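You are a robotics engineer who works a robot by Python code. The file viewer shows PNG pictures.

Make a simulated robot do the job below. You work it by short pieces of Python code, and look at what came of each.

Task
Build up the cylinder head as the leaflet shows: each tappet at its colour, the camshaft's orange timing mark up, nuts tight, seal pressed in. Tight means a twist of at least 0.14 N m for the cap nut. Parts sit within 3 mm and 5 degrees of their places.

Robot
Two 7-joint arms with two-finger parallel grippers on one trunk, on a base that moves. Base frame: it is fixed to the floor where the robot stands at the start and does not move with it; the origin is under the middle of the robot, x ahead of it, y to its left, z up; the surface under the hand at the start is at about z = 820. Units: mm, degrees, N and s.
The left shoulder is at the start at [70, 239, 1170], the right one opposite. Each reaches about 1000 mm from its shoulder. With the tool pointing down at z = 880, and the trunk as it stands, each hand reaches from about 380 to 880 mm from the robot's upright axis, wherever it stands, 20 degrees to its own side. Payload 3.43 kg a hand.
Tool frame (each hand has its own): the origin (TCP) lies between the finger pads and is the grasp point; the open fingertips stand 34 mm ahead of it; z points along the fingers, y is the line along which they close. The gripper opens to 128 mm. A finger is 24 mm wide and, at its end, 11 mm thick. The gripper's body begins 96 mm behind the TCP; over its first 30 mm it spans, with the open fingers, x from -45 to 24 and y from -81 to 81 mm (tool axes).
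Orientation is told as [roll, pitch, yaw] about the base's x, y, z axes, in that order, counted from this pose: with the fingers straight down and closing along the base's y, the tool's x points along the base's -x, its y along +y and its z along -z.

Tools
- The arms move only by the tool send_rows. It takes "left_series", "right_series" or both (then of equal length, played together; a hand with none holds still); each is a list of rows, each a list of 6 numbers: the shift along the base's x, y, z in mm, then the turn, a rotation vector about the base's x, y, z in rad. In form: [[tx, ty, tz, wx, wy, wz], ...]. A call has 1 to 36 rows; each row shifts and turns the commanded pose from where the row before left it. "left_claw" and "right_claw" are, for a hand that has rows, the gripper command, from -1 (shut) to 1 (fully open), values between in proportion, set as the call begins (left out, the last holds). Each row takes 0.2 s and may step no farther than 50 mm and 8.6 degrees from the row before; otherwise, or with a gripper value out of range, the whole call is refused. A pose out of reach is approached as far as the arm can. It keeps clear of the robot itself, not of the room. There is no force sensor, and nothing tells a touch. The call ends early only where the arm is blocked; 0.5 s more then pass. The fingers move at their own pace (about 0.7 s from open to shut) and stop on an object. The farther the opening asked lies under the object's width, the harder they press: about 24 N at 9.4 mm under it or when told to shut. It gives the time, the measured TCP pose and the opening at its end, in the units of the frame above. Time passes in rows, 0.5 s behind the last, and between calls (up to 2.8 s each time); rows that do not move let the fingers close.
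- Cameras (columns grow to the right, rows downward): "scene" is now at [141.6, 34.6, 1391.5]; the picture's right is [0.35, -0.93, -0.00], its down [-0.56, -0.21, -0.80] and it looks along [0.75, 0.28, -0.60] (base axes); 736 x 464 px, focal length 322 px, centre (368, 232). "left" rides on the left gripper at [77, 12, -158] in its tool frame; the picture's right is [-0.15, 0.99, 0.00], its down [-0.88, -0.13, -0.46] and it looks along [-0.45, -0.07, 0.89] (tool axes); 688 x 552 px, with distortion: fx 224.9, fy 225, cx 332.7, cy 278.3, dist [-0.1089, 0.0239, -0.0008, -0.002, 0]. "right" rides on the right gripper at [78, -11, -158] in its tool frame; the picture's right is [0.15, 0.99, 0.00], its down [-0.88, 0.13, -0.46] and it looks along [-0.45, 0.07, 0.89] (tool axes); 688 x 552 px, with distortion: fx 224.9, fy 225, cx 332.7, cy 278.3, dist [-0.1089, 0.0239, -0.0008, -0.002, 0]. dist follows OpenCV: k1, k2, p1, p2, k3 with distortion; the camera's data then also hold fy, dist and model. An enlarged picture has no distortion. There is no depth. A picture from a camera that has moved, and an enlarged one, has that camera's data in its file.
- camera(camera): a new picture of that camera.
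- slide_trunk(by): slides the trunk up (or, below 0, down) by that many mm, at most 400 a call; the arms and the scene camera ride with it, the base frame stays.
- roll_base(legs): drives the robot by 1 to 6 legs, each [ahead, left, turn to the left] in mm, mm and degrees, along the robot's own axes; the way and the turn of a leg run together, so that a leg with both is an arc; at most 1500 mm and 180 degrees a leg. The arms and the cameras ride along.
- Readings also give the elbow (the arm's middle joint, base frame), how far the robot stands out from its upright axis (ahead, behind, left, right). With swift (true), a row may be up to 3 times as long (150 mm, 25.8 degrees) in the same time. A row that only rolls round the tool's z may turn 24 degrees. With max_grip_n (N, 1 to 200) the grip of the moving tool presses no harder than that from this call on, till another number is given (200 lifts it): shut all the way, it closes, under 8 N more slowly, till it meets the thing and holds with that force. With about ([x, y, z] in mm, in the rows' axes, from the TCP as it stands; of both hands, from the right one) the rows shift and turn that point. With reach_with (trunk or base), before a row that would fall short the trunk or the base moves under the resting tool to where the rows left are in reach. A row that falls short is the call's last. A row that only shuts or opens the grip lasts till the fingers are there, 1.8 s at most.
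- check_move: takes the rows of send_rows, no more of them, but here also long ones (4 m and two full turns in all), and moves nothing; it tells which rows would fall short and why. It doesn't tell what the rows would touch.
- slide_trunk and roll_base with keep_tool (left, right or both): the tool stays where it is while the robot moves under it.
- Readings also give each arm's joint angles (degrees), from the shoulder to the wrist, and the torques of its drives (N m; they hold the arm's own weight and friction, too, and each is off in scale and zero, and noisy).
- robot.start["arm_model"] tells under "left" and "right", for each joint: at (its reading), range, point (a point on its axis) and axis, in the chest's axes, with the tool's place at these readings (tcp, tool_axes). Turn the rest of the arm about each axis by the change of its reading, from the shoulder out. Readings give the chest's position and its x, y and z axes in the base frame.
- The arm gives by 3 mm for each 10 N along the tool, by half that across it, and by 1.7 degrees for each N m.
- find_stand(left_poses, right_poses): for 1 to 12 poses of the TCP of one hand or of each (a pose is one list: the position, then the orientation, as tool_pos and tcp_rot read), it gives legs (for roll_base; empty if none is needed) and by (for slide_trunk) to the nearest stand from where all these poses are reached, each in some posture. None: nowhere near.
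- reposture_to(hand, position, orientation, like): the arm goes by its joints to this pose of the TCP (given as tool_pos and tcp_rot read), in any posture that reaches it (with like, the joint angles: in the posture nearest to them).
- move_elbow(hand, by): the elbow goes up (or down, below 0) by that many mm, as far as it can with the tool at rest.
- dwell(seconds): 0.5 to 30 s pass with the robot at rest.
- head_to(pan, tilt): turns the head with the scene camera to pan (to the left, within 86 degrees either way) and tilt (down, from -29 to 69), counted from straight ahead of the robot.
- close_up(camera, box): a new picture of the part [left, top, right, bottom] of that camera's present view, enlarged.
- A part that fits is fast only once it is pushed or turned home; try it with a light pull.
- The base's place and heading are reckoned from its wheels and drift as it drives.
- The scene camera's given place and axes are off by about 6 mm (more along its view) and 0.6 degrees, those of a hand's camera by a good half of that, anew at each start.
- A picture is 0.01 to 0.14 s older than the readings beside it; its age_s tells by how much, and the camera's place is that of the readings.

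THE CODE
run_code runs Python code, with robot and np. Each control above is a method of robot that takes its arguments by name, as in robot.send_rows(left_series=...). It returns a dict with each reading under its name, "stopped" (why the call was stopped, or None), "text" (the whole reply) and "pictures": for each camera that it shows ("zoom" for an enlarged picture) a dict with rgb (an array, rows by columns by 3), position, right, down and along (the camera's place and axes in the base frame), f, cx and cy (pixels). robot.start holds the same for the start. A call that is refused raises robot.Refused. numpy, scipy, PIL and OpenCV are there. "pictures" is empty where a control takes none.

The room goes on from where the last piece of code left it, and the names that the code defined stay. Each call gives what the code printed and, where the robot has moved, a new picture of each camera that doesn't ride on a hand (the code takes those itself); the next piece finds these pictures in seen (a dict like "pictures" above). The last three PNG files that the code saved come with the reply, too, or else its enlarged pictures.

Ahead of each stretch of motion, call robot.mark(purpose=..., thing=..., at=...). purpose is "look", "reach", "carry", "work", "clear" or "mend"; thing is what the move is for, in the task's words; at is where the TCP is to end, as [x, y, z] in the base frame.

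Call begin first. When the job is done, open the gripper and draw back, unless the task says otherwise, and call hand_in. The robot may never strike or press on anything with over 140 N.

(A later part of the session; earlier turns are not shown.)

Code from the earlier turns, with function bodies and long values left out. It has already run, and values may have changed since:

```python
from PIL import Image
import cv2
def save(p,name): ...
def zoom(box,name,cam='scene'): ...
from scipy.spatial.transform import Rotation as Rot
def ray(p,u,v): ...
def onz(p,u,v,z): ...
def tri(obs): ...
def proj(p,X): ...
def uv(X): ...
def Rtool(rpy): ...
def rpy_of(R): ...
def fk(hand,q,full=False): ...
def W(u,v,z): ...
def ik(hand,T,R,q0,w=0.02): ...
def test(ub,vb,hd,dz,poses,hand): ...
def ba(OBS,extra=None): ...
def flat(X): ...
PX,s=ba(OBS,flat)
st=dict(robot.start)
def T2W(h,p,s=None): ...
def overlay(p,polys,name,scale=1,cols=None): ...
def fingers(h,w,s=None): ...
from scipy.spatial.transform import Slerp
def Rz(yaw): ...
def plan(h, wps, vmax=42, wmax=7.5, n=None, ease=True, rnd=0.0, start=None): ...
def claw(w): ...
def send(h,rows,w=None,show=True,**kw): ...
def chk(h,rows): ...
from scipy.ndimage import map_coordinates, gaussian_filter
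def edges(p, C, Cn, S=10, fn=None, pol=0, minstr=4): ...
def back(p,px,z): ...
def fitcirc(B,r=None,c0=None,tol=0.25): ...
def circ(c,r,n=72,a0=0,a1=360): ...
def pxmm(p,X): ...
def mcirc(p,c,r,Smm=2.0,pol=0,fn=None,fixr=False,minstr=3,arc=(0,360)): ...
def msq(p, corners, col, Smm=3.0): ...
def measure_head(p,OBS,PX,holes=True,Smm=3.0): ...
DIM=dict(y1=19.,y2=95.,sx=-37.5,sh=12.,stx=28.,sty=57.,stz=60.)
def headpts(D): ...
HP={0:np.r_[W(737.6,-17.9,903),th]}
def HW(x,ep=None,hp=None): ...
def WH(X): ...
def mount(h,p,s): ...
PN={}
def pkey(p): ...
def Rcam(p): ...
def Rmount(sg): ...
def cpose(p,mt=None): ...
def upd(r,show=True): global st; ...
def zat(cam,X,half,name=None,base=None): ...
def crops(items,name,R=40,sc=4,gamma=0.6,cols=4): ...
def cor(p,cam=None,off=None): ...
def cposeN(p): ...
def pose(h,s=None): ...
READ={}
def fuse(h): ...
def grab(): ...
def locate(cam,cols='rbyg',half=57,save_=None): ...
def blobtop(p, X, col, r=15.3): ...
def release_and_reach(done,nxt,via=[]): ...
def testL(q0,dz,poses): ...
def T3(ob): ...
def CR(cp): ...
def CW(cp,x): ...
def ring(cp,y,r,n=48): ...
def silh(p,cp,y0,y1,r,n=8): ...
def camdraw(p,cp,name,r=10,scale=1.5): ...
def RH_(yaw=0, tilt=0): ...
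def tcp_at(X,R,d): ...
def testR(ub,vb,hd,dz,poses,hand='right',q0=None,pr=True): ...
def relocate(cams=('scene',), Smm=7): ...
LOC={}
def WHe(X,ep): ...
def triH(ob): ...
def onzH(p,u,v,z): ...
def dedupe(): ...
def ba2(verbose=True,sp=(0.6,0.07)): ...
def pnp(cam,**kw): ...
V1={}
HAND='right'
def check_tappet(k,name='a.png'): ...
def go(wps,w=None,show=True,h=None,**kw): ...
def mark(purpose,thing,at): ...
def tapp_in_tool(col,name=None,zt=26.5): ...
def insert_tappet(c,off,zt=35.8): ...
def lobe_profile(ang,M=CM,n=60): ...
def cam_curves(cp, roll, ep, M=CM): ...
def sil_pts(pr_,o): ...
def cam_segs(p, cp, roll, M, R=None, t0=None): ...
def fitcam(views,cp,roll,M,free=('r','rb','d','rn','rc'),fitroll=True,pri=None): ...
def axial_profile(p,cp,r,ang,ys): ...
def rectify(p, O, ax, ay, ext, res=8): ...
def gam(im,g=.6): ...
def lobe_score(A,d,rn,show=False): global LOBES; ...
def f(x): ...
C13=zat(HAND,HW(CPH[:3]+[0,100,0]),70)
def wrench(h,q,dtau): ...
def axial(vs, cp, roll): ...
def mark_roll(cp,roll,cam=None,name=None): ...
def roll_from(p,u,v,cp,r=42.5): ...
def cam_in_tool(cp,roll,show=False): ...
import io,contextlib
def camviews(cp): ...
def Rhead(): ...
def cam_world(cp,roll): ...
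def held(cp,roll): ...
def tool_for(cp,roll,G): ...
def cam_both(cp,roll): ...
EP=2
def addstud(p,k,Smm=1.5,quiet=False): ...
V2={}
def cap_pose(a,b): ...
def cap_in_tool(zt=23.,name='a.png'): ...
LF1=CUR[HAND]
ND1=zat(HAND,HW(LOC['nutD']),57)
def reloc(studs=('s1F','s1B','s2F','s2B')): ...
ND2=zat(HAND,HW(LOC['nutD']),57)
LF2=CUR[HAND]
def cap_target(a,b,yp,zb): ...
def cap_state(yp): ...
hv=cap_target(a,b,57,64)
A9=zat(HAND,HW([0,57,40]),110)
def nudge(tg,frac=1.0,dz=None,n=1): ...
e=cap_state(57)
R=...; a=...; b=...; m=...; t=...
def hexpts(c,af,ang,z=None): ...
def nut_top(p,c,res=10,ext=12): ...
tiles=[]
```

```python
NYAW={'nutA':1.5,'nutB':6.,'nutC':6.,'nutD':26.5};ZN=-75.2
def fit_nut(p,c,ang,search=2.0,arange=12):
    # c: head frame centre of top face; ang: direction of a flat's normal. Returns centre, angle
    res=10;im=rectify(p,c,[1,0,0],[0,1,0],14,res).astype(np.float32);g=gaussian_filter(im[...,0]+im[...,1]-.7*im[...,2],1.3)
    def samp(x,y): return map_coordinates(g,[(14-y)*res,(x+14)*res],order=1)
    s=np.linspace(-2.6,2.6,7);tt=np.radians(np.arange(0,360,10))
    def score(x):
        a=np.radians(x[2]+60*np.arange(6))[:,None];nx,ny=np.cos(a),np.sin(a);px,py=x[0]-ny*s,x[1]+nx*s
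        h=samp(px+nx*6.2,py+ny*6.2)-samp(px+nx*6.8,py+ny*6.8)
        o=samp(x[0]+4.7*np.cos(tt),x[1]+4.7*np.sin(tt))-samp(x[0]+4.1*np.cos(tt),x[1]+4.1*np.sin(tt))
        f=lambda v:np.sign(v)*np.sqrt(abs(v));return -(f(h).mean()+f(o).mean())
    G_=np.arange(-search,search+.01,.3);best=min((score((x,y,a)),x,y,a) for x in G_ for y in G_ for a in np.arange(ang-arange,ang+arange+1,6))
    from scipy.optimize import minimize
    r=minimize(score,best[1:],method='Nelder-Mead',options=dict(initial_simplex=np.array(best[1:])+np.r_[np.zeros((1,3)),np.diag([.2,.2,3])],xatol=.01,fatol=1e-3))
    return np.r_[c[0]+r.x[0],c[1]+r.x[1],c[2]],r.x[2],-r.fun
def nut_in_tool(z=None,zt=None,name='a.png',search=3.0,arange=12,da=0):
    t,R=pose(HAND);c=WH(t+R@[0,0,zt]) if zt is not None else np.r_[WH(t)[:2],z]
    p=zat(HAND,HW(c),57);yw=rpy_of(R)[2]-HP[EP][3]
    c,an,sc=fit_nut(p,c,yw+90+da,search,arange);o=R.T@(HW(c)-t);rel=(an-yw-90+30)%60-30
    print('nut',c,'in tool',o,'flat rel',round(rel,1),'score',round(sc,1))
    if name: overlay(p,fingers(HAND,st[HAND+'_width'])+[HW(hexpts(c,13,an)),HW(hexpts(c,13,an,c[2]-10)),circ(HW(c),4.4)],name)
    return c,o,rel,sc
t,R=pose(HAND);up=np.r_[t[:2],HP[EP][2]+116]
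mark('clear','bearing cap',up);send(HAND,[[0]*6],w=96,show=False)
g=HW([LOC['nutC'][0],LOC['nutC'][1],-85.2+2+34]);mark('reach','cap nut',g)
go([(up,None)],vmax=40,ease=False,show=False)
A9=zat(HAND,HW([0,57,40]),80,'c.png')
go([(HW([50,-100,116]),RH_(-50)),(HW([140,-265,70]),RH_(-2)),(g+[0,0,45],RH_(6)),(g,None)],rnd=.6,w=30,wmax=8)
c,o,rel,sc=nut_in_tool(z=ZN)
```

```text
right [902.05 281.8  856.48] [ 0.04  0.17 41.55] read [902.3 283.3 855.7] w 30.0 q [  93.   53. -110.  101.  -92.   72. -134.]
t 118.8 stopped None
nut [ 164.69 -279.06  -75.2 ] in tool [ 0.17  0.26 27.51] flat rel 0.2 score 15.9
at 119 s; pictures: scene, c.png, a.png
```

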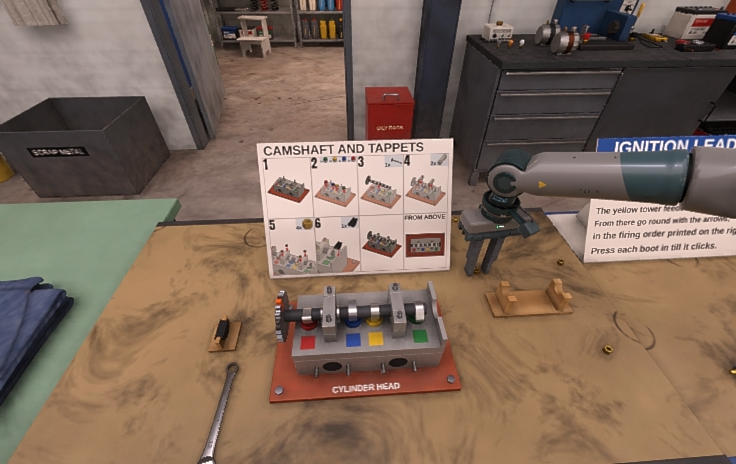

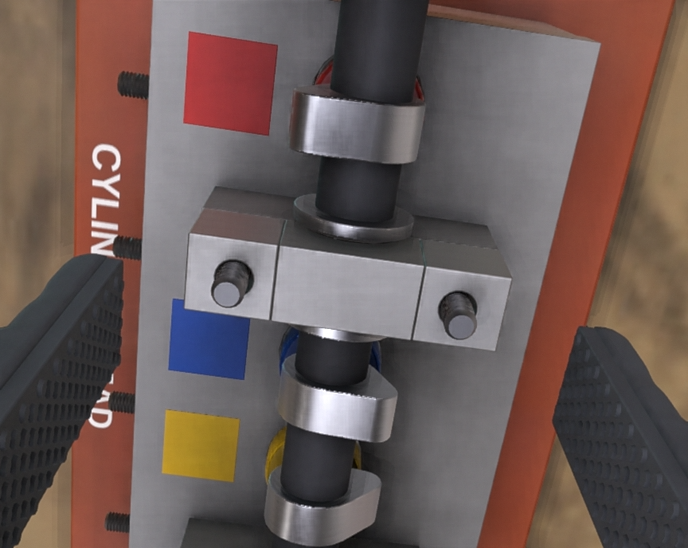

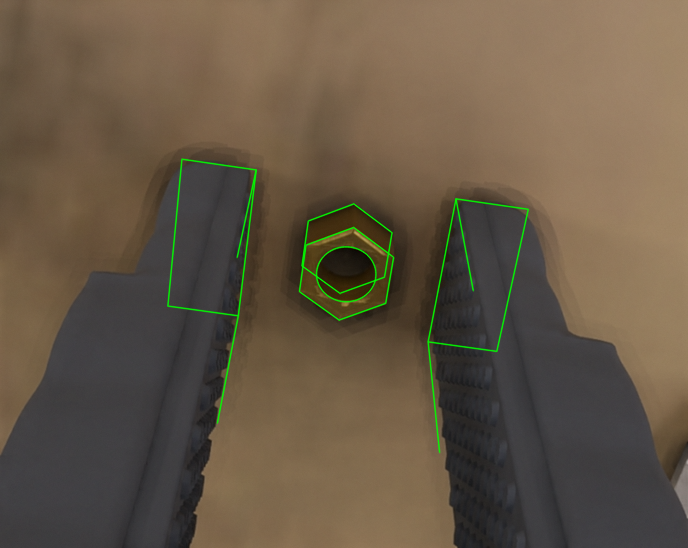

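```python
t,R=pose(HAND);send(HAND,[[float(x) for x in np.r_[R@[0.1,0.2,1.5],0,0,0]],[0]*6],w=0)
c,o,rel,sc=nut_in_tool(z=ZN)
locate('scene');F5=zat('scene',HW(c),61);t,R=pose(HAND);overlay(F5,fingers(HAND,st['right_width'])+[HW(hexpts(c,13,96)),HW(hexpts(c,13,96,c[2]-10))],'b.png',scale=1.8)
```

```text
right [901.42 282.96 855.48] [ 0.01  0.13 41.44] read [902.  282.6 855.6] w 12.3 q [  93.   53. -110.  101.  -92.   72. -133.]
t 119.3 stopped None
nut [ 165.35 -278.09  -75.2 ] in tool [-0.28 -0.13 26.5 ] flat rel -1.5 score 13.0
pnp scene 40 pts [-0.25  0.04  0.47 -0.   -0.06 -0.03] rms 0.14
at 119 s; pictures: scene, a.png, b.png
```

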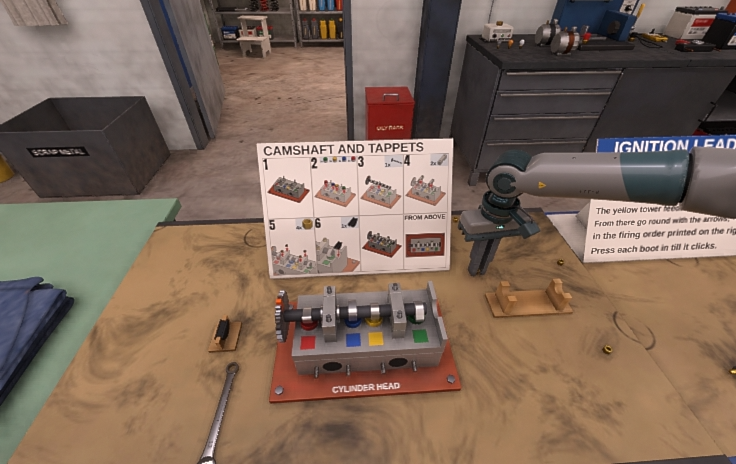

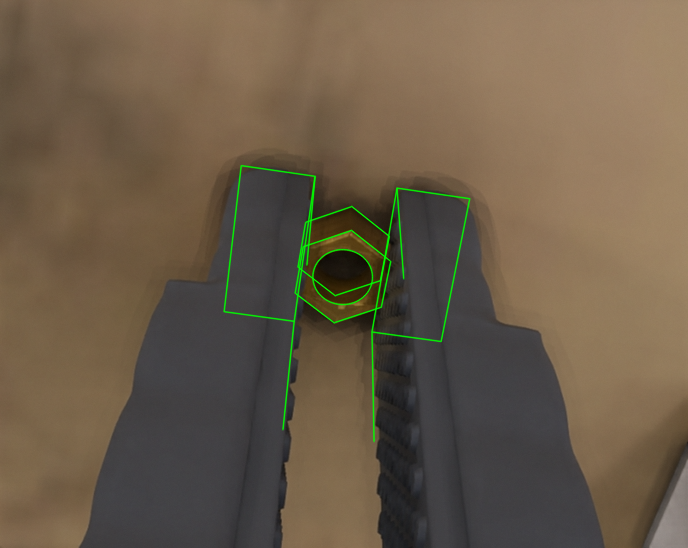

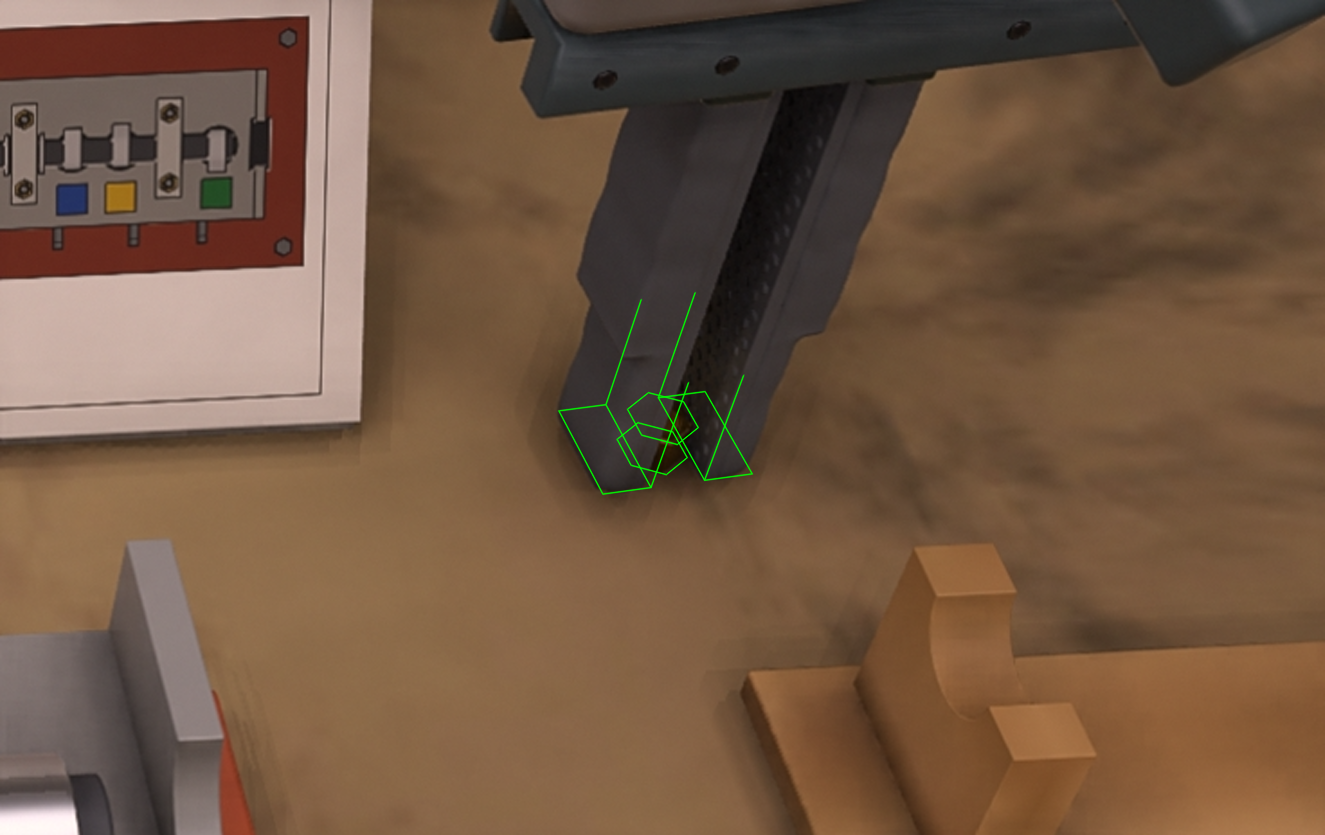

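```python
ZTN=26.3
STUD={'s1B':(28,57),'s1F':(-28,57),'s2B':(28,-57),'s2F':(-28,-57)}
def nut_target(s,o,zb,yaw): 
    Rg=RH_(yaw);return HW([*STUD[s],zb])-Rg@np.r_[o[0],o[1],ZTN+10],Rg
def nut_state(s,o):
    t,R=pose(HAND);B=WH(t+R@np.r_[o[0],o[1],ZTN+10]);print('nut underside',B-[*STUD[s],0],rpy_of(R)-[0,0,HP[EP][3]],'q7',st['right_joint angles'][6],'tq7',st['right_joint torques'][6],'w',st['right_width']);return B-[*STUD[s],0]
S='s1B';YAW0=80
t,R=pose(HAND);mark('carry','cap nut',HW([*STUD[S],49+ZTN+10]));hv=nut_target(S,o,65,YAW0)
go([(t+[0,0,50],None),(HW([120,-220,112]),RH_(25)),(HW([45,0,124]),RH_(72)),(hv[0]+[0,0,18],hv[1]),(hv[0],None)],rnd=.6,wmax=8)
reloc(('s1F','s2F','s2B'));c,o,rel,sc=nut_in_tool(zt=ZTN,search=1.2,arange=6);e=nut_state(S,o)
A9=zat(HAND,HW([*STUD[S],60]),110);overlay(A9,[[PX[k]] for k in headpts(DIM)],'c.png');F5=zat('scene',HW([*STUD[S],60]),61,'b.png')
```

```text
right [ 595.13  475.65 1005.23] [ -0.07   0.06 115.72] read [ 593.9  476.5 1006.1] w 12.4 q [ 103.   18.  -97.  114.  -80.   82. -161.]
t 123.4 stopped None
pnp right 17 pts [-0.19  0.84  2.14 -0.01  0.02 -0.  ] rms 0.19
nut [27.05 58.77 73.23] in tool [-0.22  0.73 26.3 ] flat rel 1.6 score 11.7
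nut underside [-0.94  1.76 63.23] [-0.04  0.05 80.25] q7 -160.6 tq7 0.14 w 12.4
at 123 s; pictures: scene, a.png, c.png, b.png
```

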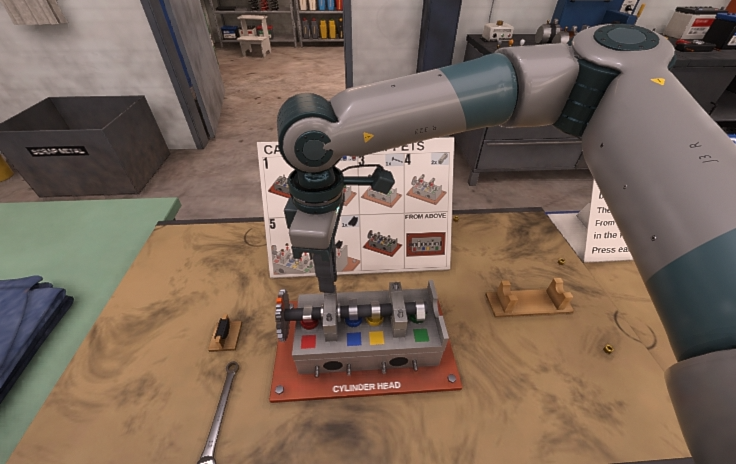

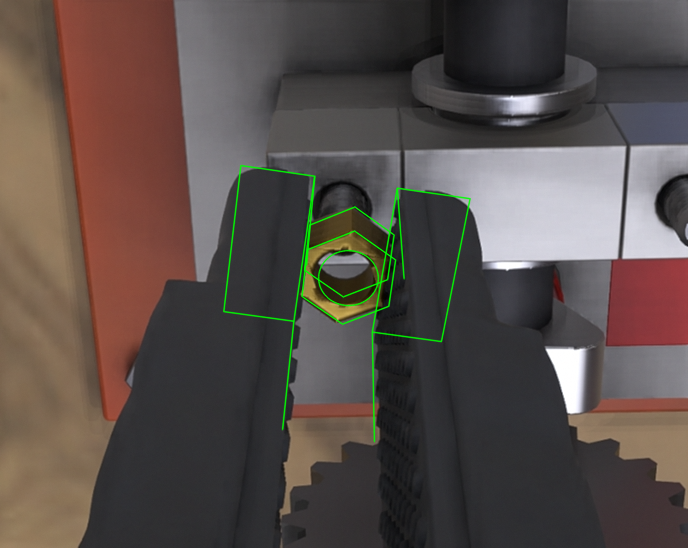

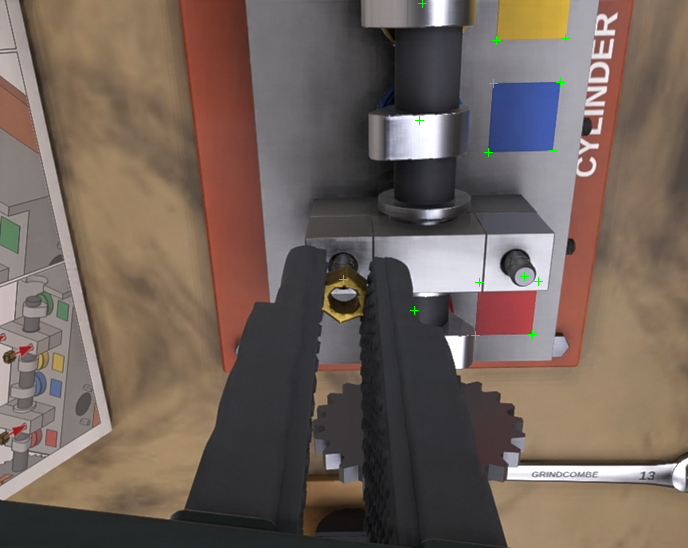

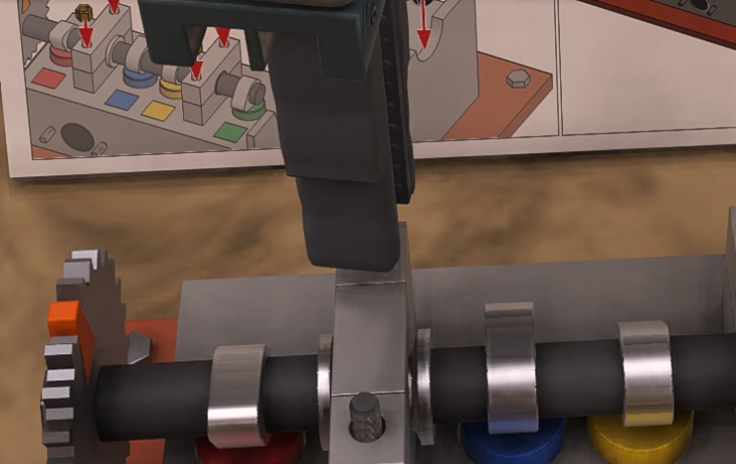

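```python
ba2(1);pnp(HAND);c,o,rel,sc=nut_in_tool(zt=ZTN,search=.6,arange=0);o[1]=0;e=nut_state(S,o)
print({k[1:]:PN[k]-READ[k] for k in list(PN)[-14:] if k[0]=='right' and k in READ})
```

```text
out s2F scene [ 141.6   34.6 1391.5] [-0.44 -4.19]
scene [ 2.29  1.73 -0.05 -0.2   0.87  0.36] +- [0.62 0.82 0.69 0.07 0.05 0.04]
left [-0.2  -0.06  0.2  -0.28 -0.14  0.03] +- [0.28 0.27 0.65 0.06 0.06 0.06]
right [ 2.59 -1.4   4.06  0.28 -0.09 -0.2 ] +- [0.17 0.2  0.58 0.03 0.03 0.04]
{'y1': 19.0, 'y2': 94.99, 'sx': -37.95, 'sh': 11.98, 'stx': 28.01, 'sty': 57.0, 'stz': 60.71} {0: array([603.81, 420.64, 903.95,  36.32]), 1: array([605.47, 415.88, 904.12,  35.71]), 2: array([606.27, 412.66, 904.51,  35.46])} +- [0.35 0.37 0.6  0.05 0.25 0.29 0.57 0.04 0.27 0.27 0.56 0.05] finger [ 0.83 -0.05] {'left': array([  78.44,   11.93, -158.4 ]), 'right': array([  76.98,  -12.12, -157.91])} rms 0.4070219467189995
pnp right 13 pts [-0.24  0.07  1.02  0.01 -0.02  0.02] rms 0.11
nut [27.05 58.61 73.54] in tool [-0.2   0.72 26.3 ] flat rel 2.2 score 12.0
nut underside [-0.23  1.48 63.54] [-0.08  0.06 80.23] q7 -160.6 tq7 0.14 w 12.4
{(np.float64(521.7), np.float64(514.2), np.float64(1135.3)): array([-0.52, -0.29, -0.29, -0.01,  0.01, -0.03]), (np.float64(519.8), np.float64(515.3), np.float64(1134.4)): array([0., 0., 0., 0., 0., 0.]), (np.float64(520.4), np.float64(516.0), np.float64(1177.6)): array([0., 0., 0., 0., 0., 0.]), (np.float64(852.9), np.float64(220.5), np.float64(1015.5)): array([0., 0., 0., 0., 0., 0.]), (np.float64(851.4), np.float64(223.7), np.float64(1013.5)): array([0., 0., 0., 0., 0., 0.]), (np.float64(640.5), np.float64(410.7), np.float64(1162.3)): array([-0.24,  0.07,  1.02,  0.01, -0.02,  0.02])}
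at 123 s; pictures: a.png
```

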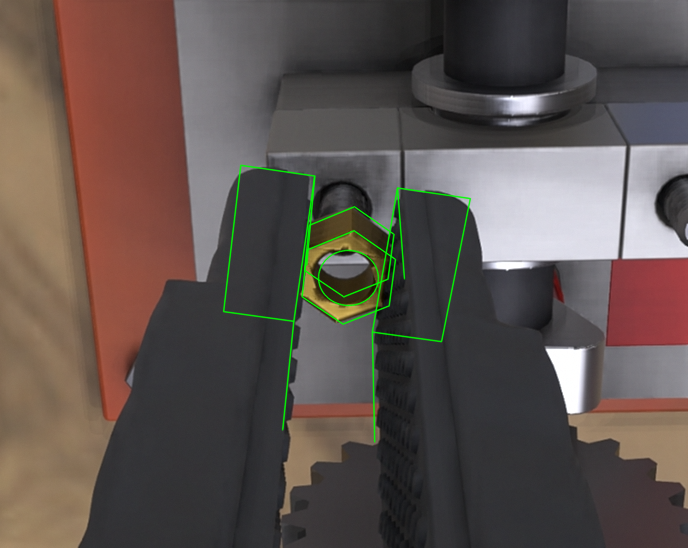

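```python
def reloc_h(studs=('s1F','s1B','s2F','s2B')):
    with contextlib.redirect_stdout(io.StringIO()): locate(HAND)
    for k in studs:
        if k!=S and k not in DONE: addstud(zat(HAND,PX[k],57),k,quiet=True)
    pnp(HAND)
DONE=set()
m=nudge(nut_target(S,o,62.5,YAW0),.8);send(HAND,plan(HAND,[m],n=1),show=False);reloc_h();e=nut_state(S,o)
if np.hypot(*e[:2])<1.2:
    t,R=pose(HAND);g=nudge(nut_target(S,o,57,YAW0),.9);m=(np.r_[g[0][:2],t[2]-.7],g[1])
    send(HAND,plan(HAND,[m],n=1)+plan(HAND,[g],n=2,start=m));reloc_h();e=nut_state(S,o)
c,o2,rel,sc=nut_in_tool(zt=ZTN,search=.9,arange=0);print(st['right_joint torques'])
```

```text
pnp right 21 pts [-0.43  0.28  0.67  0.02 -0.01 -0.02] rms 0.15
nut underside [-0.28 -0.26 62.74] [-0.08  0.05 80.22] q7 -160.6 tq7 0.03 w 12.4
right [595.87 473.9  998.02] [  0.05   0.12 115.17] read [596.4 474.4 998.4] w 12.4 q [ 103.   18.  -98.  114.  -80.   82. -160.]
t 124.9 stopped None
pnp right 21 pts [-1.09  0.67  0.47  0.03 -0.05 -0.04] rms 0.17
nut underside [ 0.36 -0.28 57.05] [-0.02  0.13 79.72] q7 -160.1 tq7 0.24 w 12.4
nut [28.49 56.35 67.05] in tool [ 0.16 -0.19 26.3 ] flat rel -0.7 score 14.0
[20.26, 1.16, 12.09, -3.77, -0.45, 0.16, 0.24]
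at 125 s; pictures: scene, a.png
```

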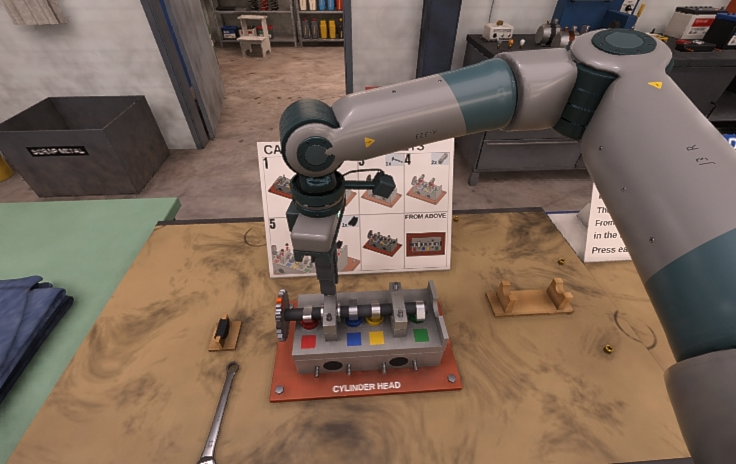

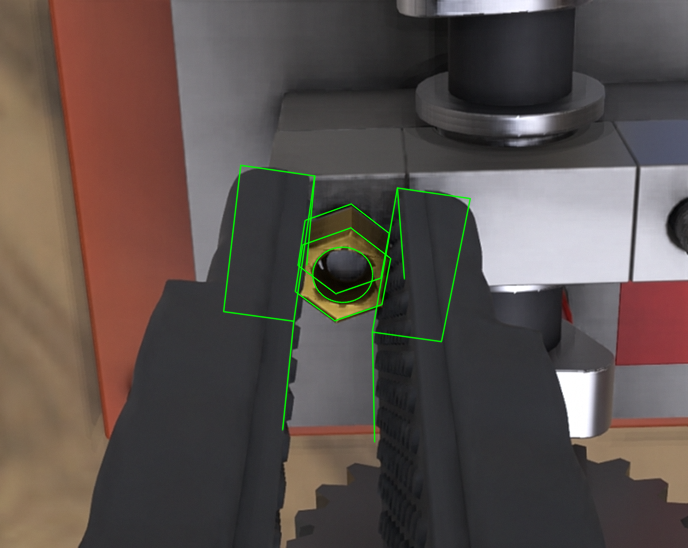

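```python
o=np.array([0,0,ZTN]);t,R=pose(HAND);g=nudge(nut_target(S,o,50,YAW0),.5)
send(HAND,plan(HAND,[g],n=2));reloc_h();e=nut_state(S,o)
c,o2,rel,sc=nut_in_tool(zt=ZTN,search=.9,arange=0);print(st['right_joint torques'])
```

```text
right [595.34 474.36 994.45] [ -0.02   0.09 115.21] read [595.5 475.8 993.9] w 12.4 q [ 102.   18.  -98.  114.  -81.   82. -160.]
t 125.7 stopped None
pnp right 21 pts [-0.86  0.34  0.22  0.01 -0.06  0.  ] rms 0.19
nut underside [-0.02 -0.12 53.58] [-0.07  0.09 79.72] q7 -160.0 tq7 0.13 w 12.4
nut [28.13 56.74 63.58] in tool [ 0.13 -0.19 26.3 ] flat rel -0.7 score 15.2
[17.16, 0.97, 8.13, -3.42, -0.46, 0.21, 0.13]
at 126 s; pictures: scene, a.png
```

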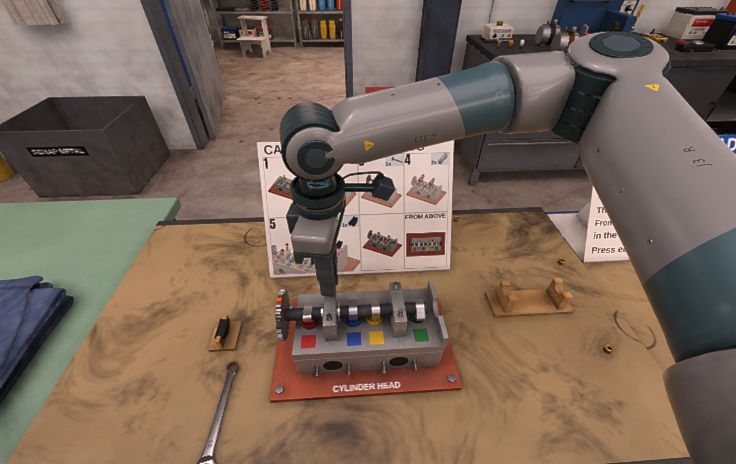

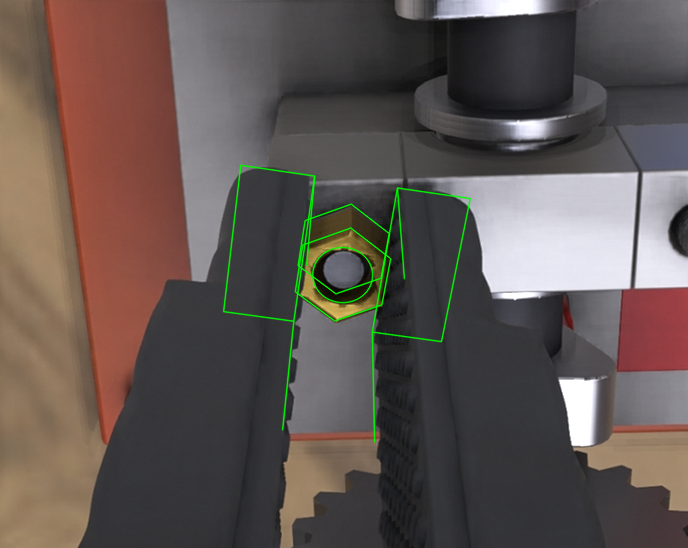

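```python
def turn(deg,dz=0,w=None,step=23.5):
    n=int(np.ceil(abs(deg)/step));return send(HAND,[[0,0,0,0,0,float(-np.radians(deg/n))]]*n if dz==0 else [[0,0,dz/n,0,0,float(-np.radians(deg/n))]]*n,w=w,show=False)
def tstate(name='a.png'):
    with contextlib.redirect_stdout(io.StringIO()): reloc_h()
    e=nut_state(S,np.zeros(3));c,o2,rel,sc=nut_in_tool(zt=ZTN,search=.9,arange=24,name=name);print(st['right_joint torques'],st['stopped']);return e,rel
mark('work','cap nut',HW([*STUD[S],49+ZTN+10]))
turn(140);e,rel=tstate()
```

```text
nut underside [-0.05  0.06 52.8 ] [  0.24  -0.28 -59.64] q7 -21.9 tq7 0.25 w 12.4
nut [27.7  56.92 62.8 ] in tool [-0.05 -0.25 26.3 ] flat rel 1.0 score 11.3
[16.69, 0.19, 7.69, -2.78, -0.35, 0.29, 0.25] None
at 127 s; pictures: scene, a.png
```

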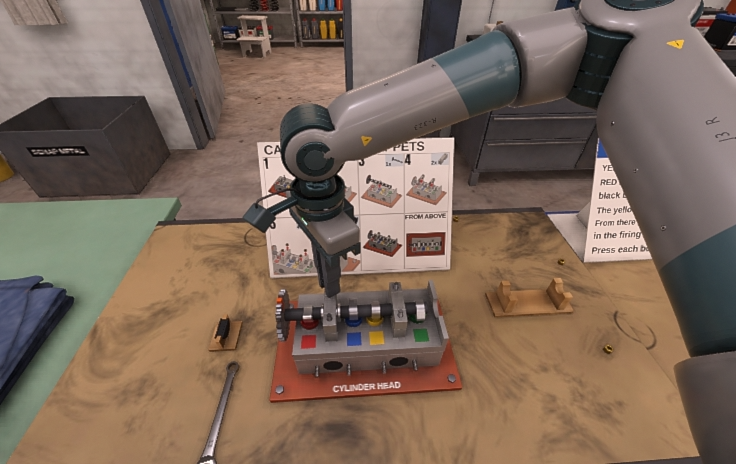

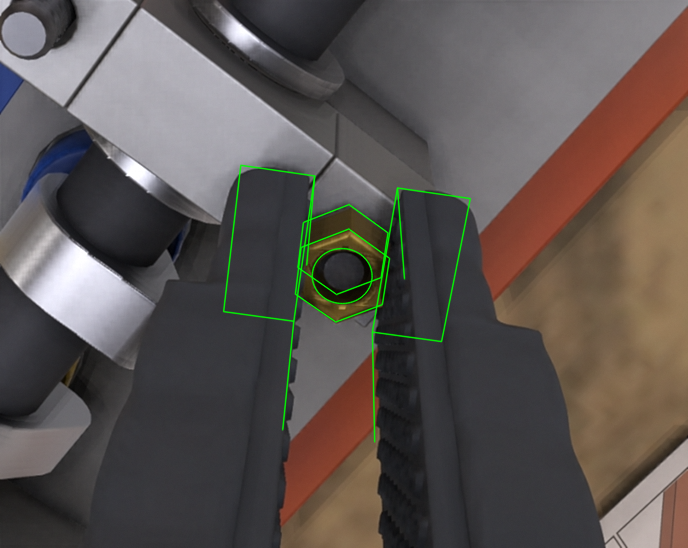

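```python
turn(186);e,rel=tstate();print([l for l in st['text'].split('\n') if 'allow' in l or 'reach' in l])
F5=zat('scene',HW([*STUD[S],55]),61,'b.png')
```

```text
nut underside [ 0.08 -0.11 52.14] [ -0.06  -0.35 114.3 ] q7 155.0 tq7 0.21 w 12.4
nut [27.84 57.09 62.14] in tool [-0.34  0.13 26.3 ] flat rel -18.8 score 17.8
[17.23, 3.39, 5.91, -4.44, -0.5, 0.44, 0.21] None
["right joints allow a turn about the tool's z of: [40.0, -330.0]"]
at 130 s; pictures: scene, a.png, b.png
```

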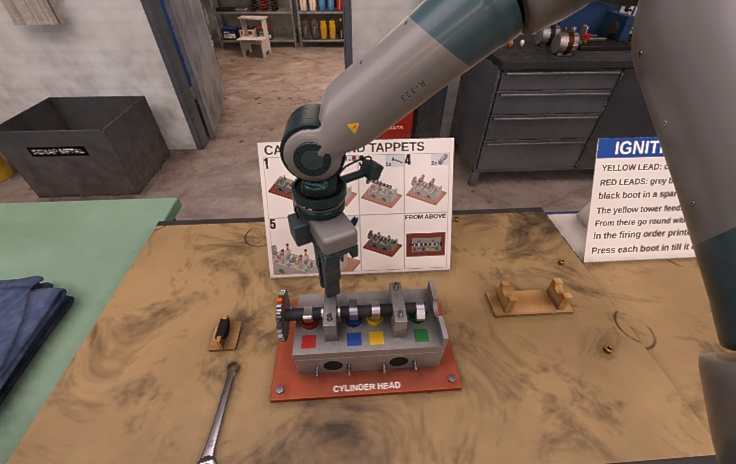

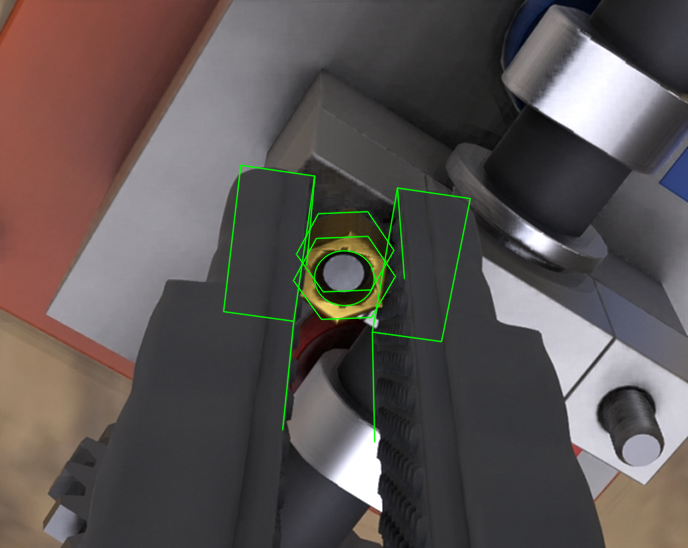

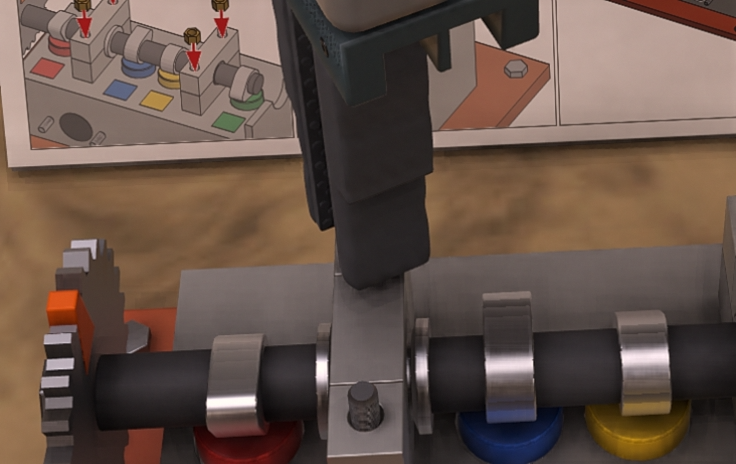

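```python
def rewind(deg=300,w=22,dz=0):
    n=int(np.ceil(deg/23.5));rows=[[0,0,0,0,0,0]]+[[0,0,0,0,0,float(np.radians(deg/n))]]*n
    if dz: rows[0][2]=dz
    send(HAND,rows,w=w,show=False)
def nut_now(name='a.png'):
    # nut on its stud, fingers open: centre from the stud, height from the stud's tip
    with contextlib.redirect_stdout(io.StringIO()): reloc_h()
    t,R=pose(HAND);print('TCP',WH(t)-[*STUD[S],0],'yaw',rpy_of(R)-[0,0,HP[EP][3]],'q7',st['right_joint angles'][6],'w',st['right_width'])
    p=zat(HAND,HW([*STUD[S],60]),57);yw=rpy_of(R)[2]-HP[EP][3]
    c,an,sc=fit_nut(p,np.r_[STUD[S],60.],yw+90,1.5,24);o_=WH(cor(p)['position']);d=c-o_;k=((np.array(STUD[S])-o_[:2])@d[:2])/(d[:2]@d[:2]);top=o_+k*d
    rel=(an-yw-90+30)%60-30;print('nut top',top-[*STUD[S],0],'flat rel',round(rel,1),'abs',round(an%60,1),'score',round(sc,1))
    if name: overlay(p,[HW(hexpts(top,13,an))],name)
    return top,rel,an
rewind(300);top,rel,an=nut_now()
```

```text
TCP [ 0.44  0.1  85.98] yaw [ 0.15  0.08 53.77] q7 -134.3 w 22.4
nut top [-0.21  0.11 61.92] flat rel 3.0 abs 26.8 score 15.1
at 133 s; pictures: scene, a.png
```

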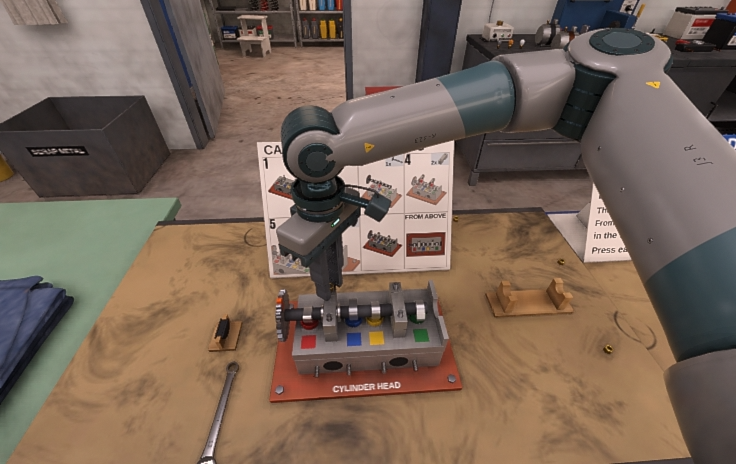

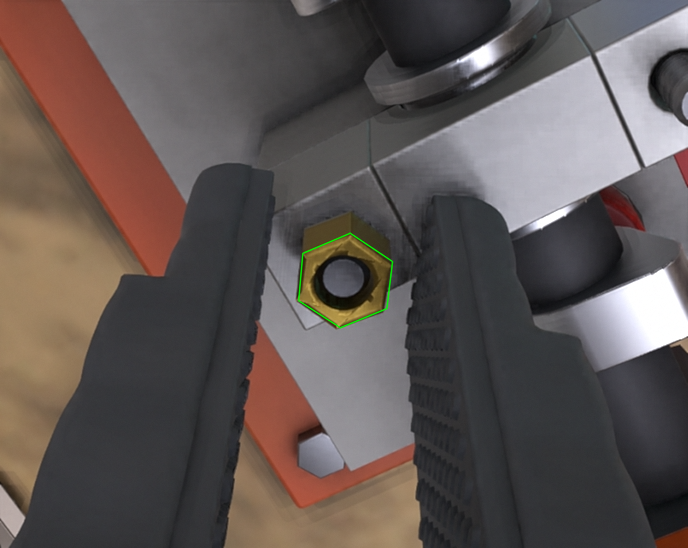

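```python
TURNED=326
def stroke(parts,close=True):
    global TURNED
    if close: send(HAND,[[0]*6],w=0,show=False);print('grip',st['right_width'])
    for d in parts:
        turn(d);TURNED+=d;t,R=pose(HAND)
        print('turned',TURNED,'w',st['right_width'],'tq7',st['right_joint torques'][6],'q7',st['right_joint angles'][6],'z',round(WH(t)[2],1),'yaw',round(rpy_of(R)[2]-HP[EP][3],1),st['stopped'])
        if st['right_width']>12.8: return True
    return False
tight=stroke([94,94,112])
p=zat(HAND,HW([*STUD[S],60]),57,'a.png')
with contextlib.redirect_stdout(io.StringIO()): reloc_h()
print(WH(pose(HAND)[0]))
```

```text
grip 12.5
turned 420 w 12.5 tq7 0.29 q7 -41.2 z 84.9 yaw -40.1 None
turned 514 w 12.5 tq7 0.27 q7 50.6 z 84.6 yaw -133.9 None
turned 626 w 12.5 tq7 0.09 q7 155.6 z 84.3 yaw 114.1 None
[27.98 57.2  84.25]
at 139 s; pictures: scene, a.png
```

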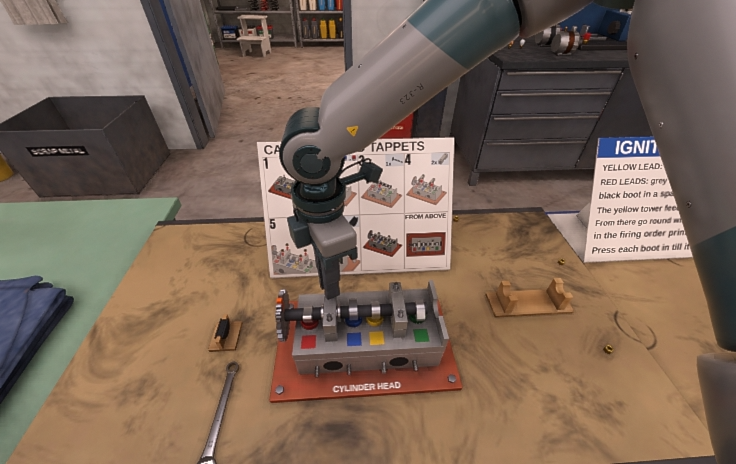

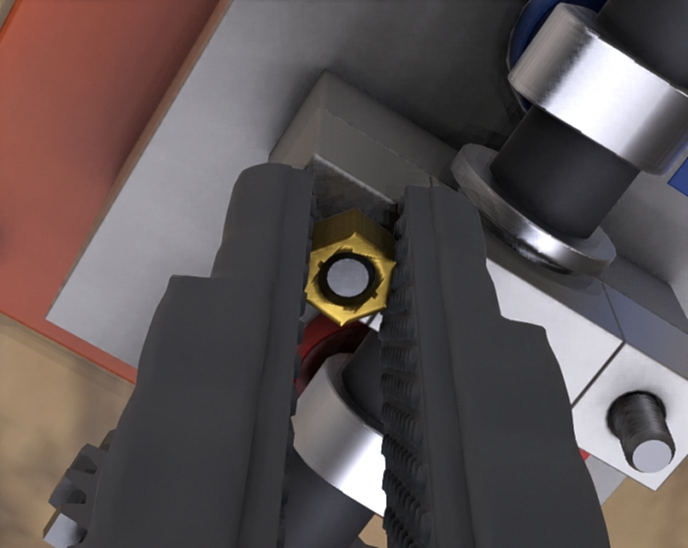

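```python
rewind(300);top,rel,an=nut_now('b.png')
tight=stroke([94,47,47,47,47,23])
p=zat(HAND,HW([*STUD[S],60]),57,'a.png')
with contextlib.redirect_stdout(io.StringIO()): reloc_h()
print(WH(pose(HAND)[0]))
```

```text
TCP [-0.31 -0.26 87.51] yaw [ 0.12  0.02 53.88] q7 -134.2 w 22.3
nut top [-0.25  0.14 60.91] flat rel 1.1 abs 25.0 score 14.2
grip 12.3
turned 720 w 12.3 tq7 0.31 q7 -41.1 z 86.3 yaw -40.0 None
turned 767 w 12.3 tq7 0.18 q7 4.8 z 87.1 yaw -86.8 None
turned 814 w 12.3 tq7 0.21 q7 50.6 z 86.7 yaw -133.9 None
turned 861 w 12.3 tq7 0.26 q7 96.2 z 87.0 yaw -180.8 None
turned 908 w 12.3 tq7 0.28 q7 139.9 z 86.5 yaw 132.2 None
turned 931 w 12.3 tq7 0.17 q7 161.3 z 86.4 yaw 108.8 None
[28.1  56.6  86.33]
at 150 s; pictures: scene, b.png, a.png
```

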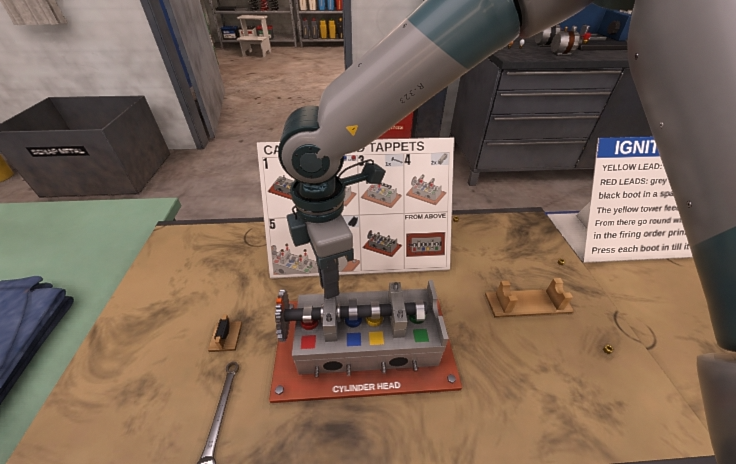

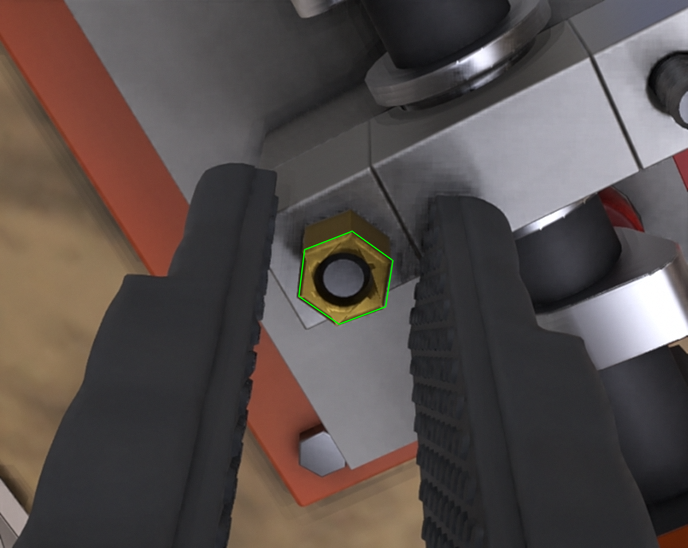

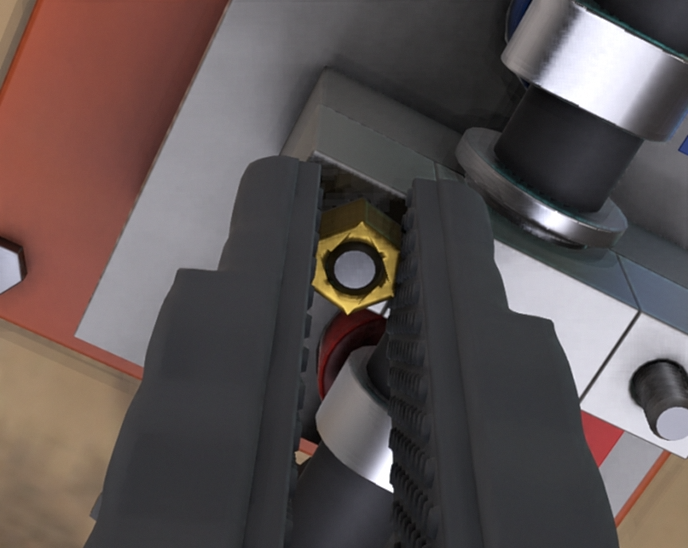

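```python
rewind(300);top,rel,an=nut_now('b.png')
tight=stroke([47,47,47,47,47,47,23])
p=zat(HAND,HW([*STUD[S],60]),57,'a.png')
with contextlib.redirect_stdout(io.StringIO()): reloc_h()
print(WH(pose(HAND)[0]))
```

```text
TCP [-0.37  0.36 86.13] yaw [ 0.27 -0.01 48.84] q7 -129.1 w 22.4
nut top [ 0.06 -0.04 60.2 ] flat rel -12.1 abs 6.8 score 12.7
grip 12.4
turned 978 w 12.4 tq7 0.09 q7 -82.4 z 85.5 yaw 1.8 None
turned 1025 w 12.4 tq7 0.15 q7 -35.8 z 85.9 yaw -45.0 None
turned 1072 w 12.4 tq7 0.25 q7 9.8 z 86.0 yaw -91.8 None
turned 1119 w 12.4 tq7 0.23 q7 55.6 z 85.7 yaw -138.7 None
turned 1166 w 12.4 tq7 0.16 q7 101.1 z 85.4 yaw -185.7 None
turned 1213 w 12.4 tq7 0.18 q7 145.0 z 85.3 yaw 127.1 None
turned 1236 w 12.4 tq7 0.27 q7 166.3 z 84.9 yaw 104.0 None
[28.16 56.46 85.23]
at 162 s; pictures: scene, b.png, a.png
```

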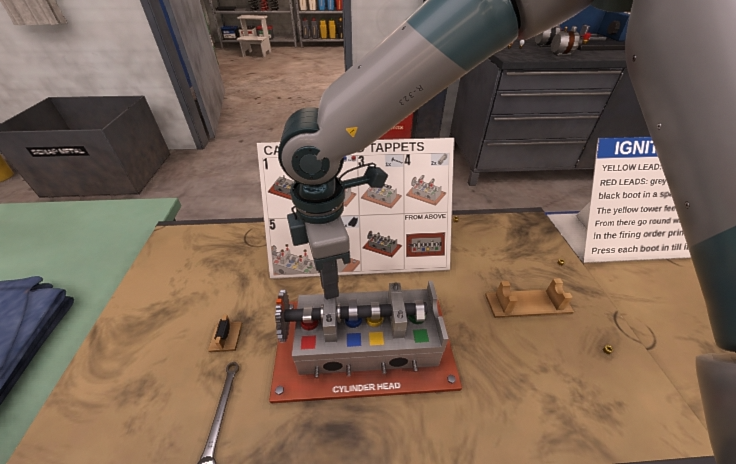

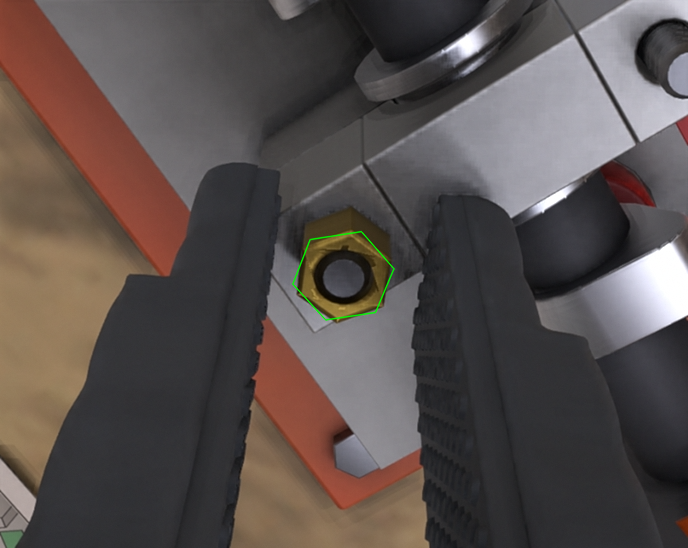

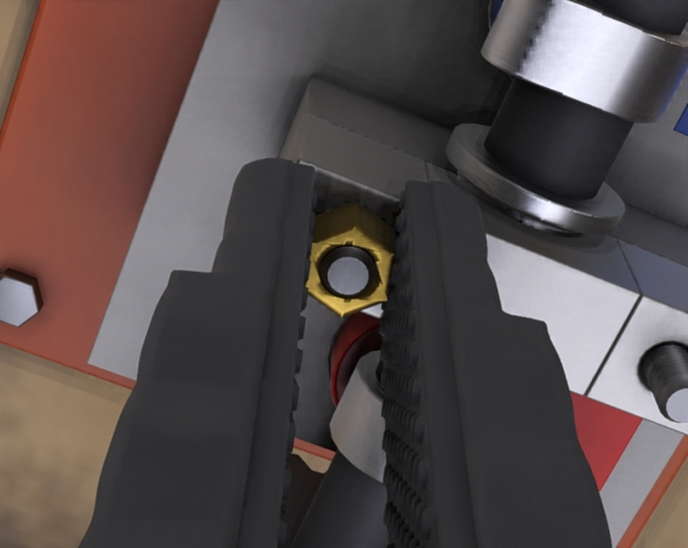

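```python
rewind(300);top,rel,an=nut_now('b.png')
locate('scene');F5=zat('scene',HW([*STUD[S],55]),61);crops([(F5,*proj(cor(F5),HW([*STUD[S],54])))],'c.png',R=70,sc=5,gamma=.7,cols=1)
tight=stroke([47,47,47,47,47,47])
p=zat(HAND,HW([*STUD[S],60]),57,'a.png')
with contextlib.redirect_stdout(io.StringIO()): reloc_h()
print(WH(pose(HAND)[0]))
```

```text
TCP [-0.32  0.25 85.81] yaw [ 0.22  0.05 43.88] q7 -124.1 w 22.4
nut top [ 0.14 -0.11 59.12] flat rel -16.8 abs 57.0 score 11.5
pnp scene 40 pts [-0.02 -0.11  0.06  0.   -0.    0.  ] rms 0.13
grip 12.1
turned 1283 w 12.1 tq7 0.15 q7 -77.6 z 85.5 yaw -3.0 None
turned 1330 w 12.1 tq7 0.2 q7 -31.5 z 85.5 yaw -49.7 None
turned 1377 w 12.1 tq7 0.23 q7 14.9 z 85.8 yaw -96.7 None
turned 1424 w 12.1 tq7 0.18 q7 60.8 z 85.2 yaw -144.0 None
turned 1471 w 13.6 tq7 0.36 q7 105.5 z 84.7 yaw -190.6 None
[26.85 57.3  84.81]
at 171 s; pictures: scene, b.png, c.png, a.png
```

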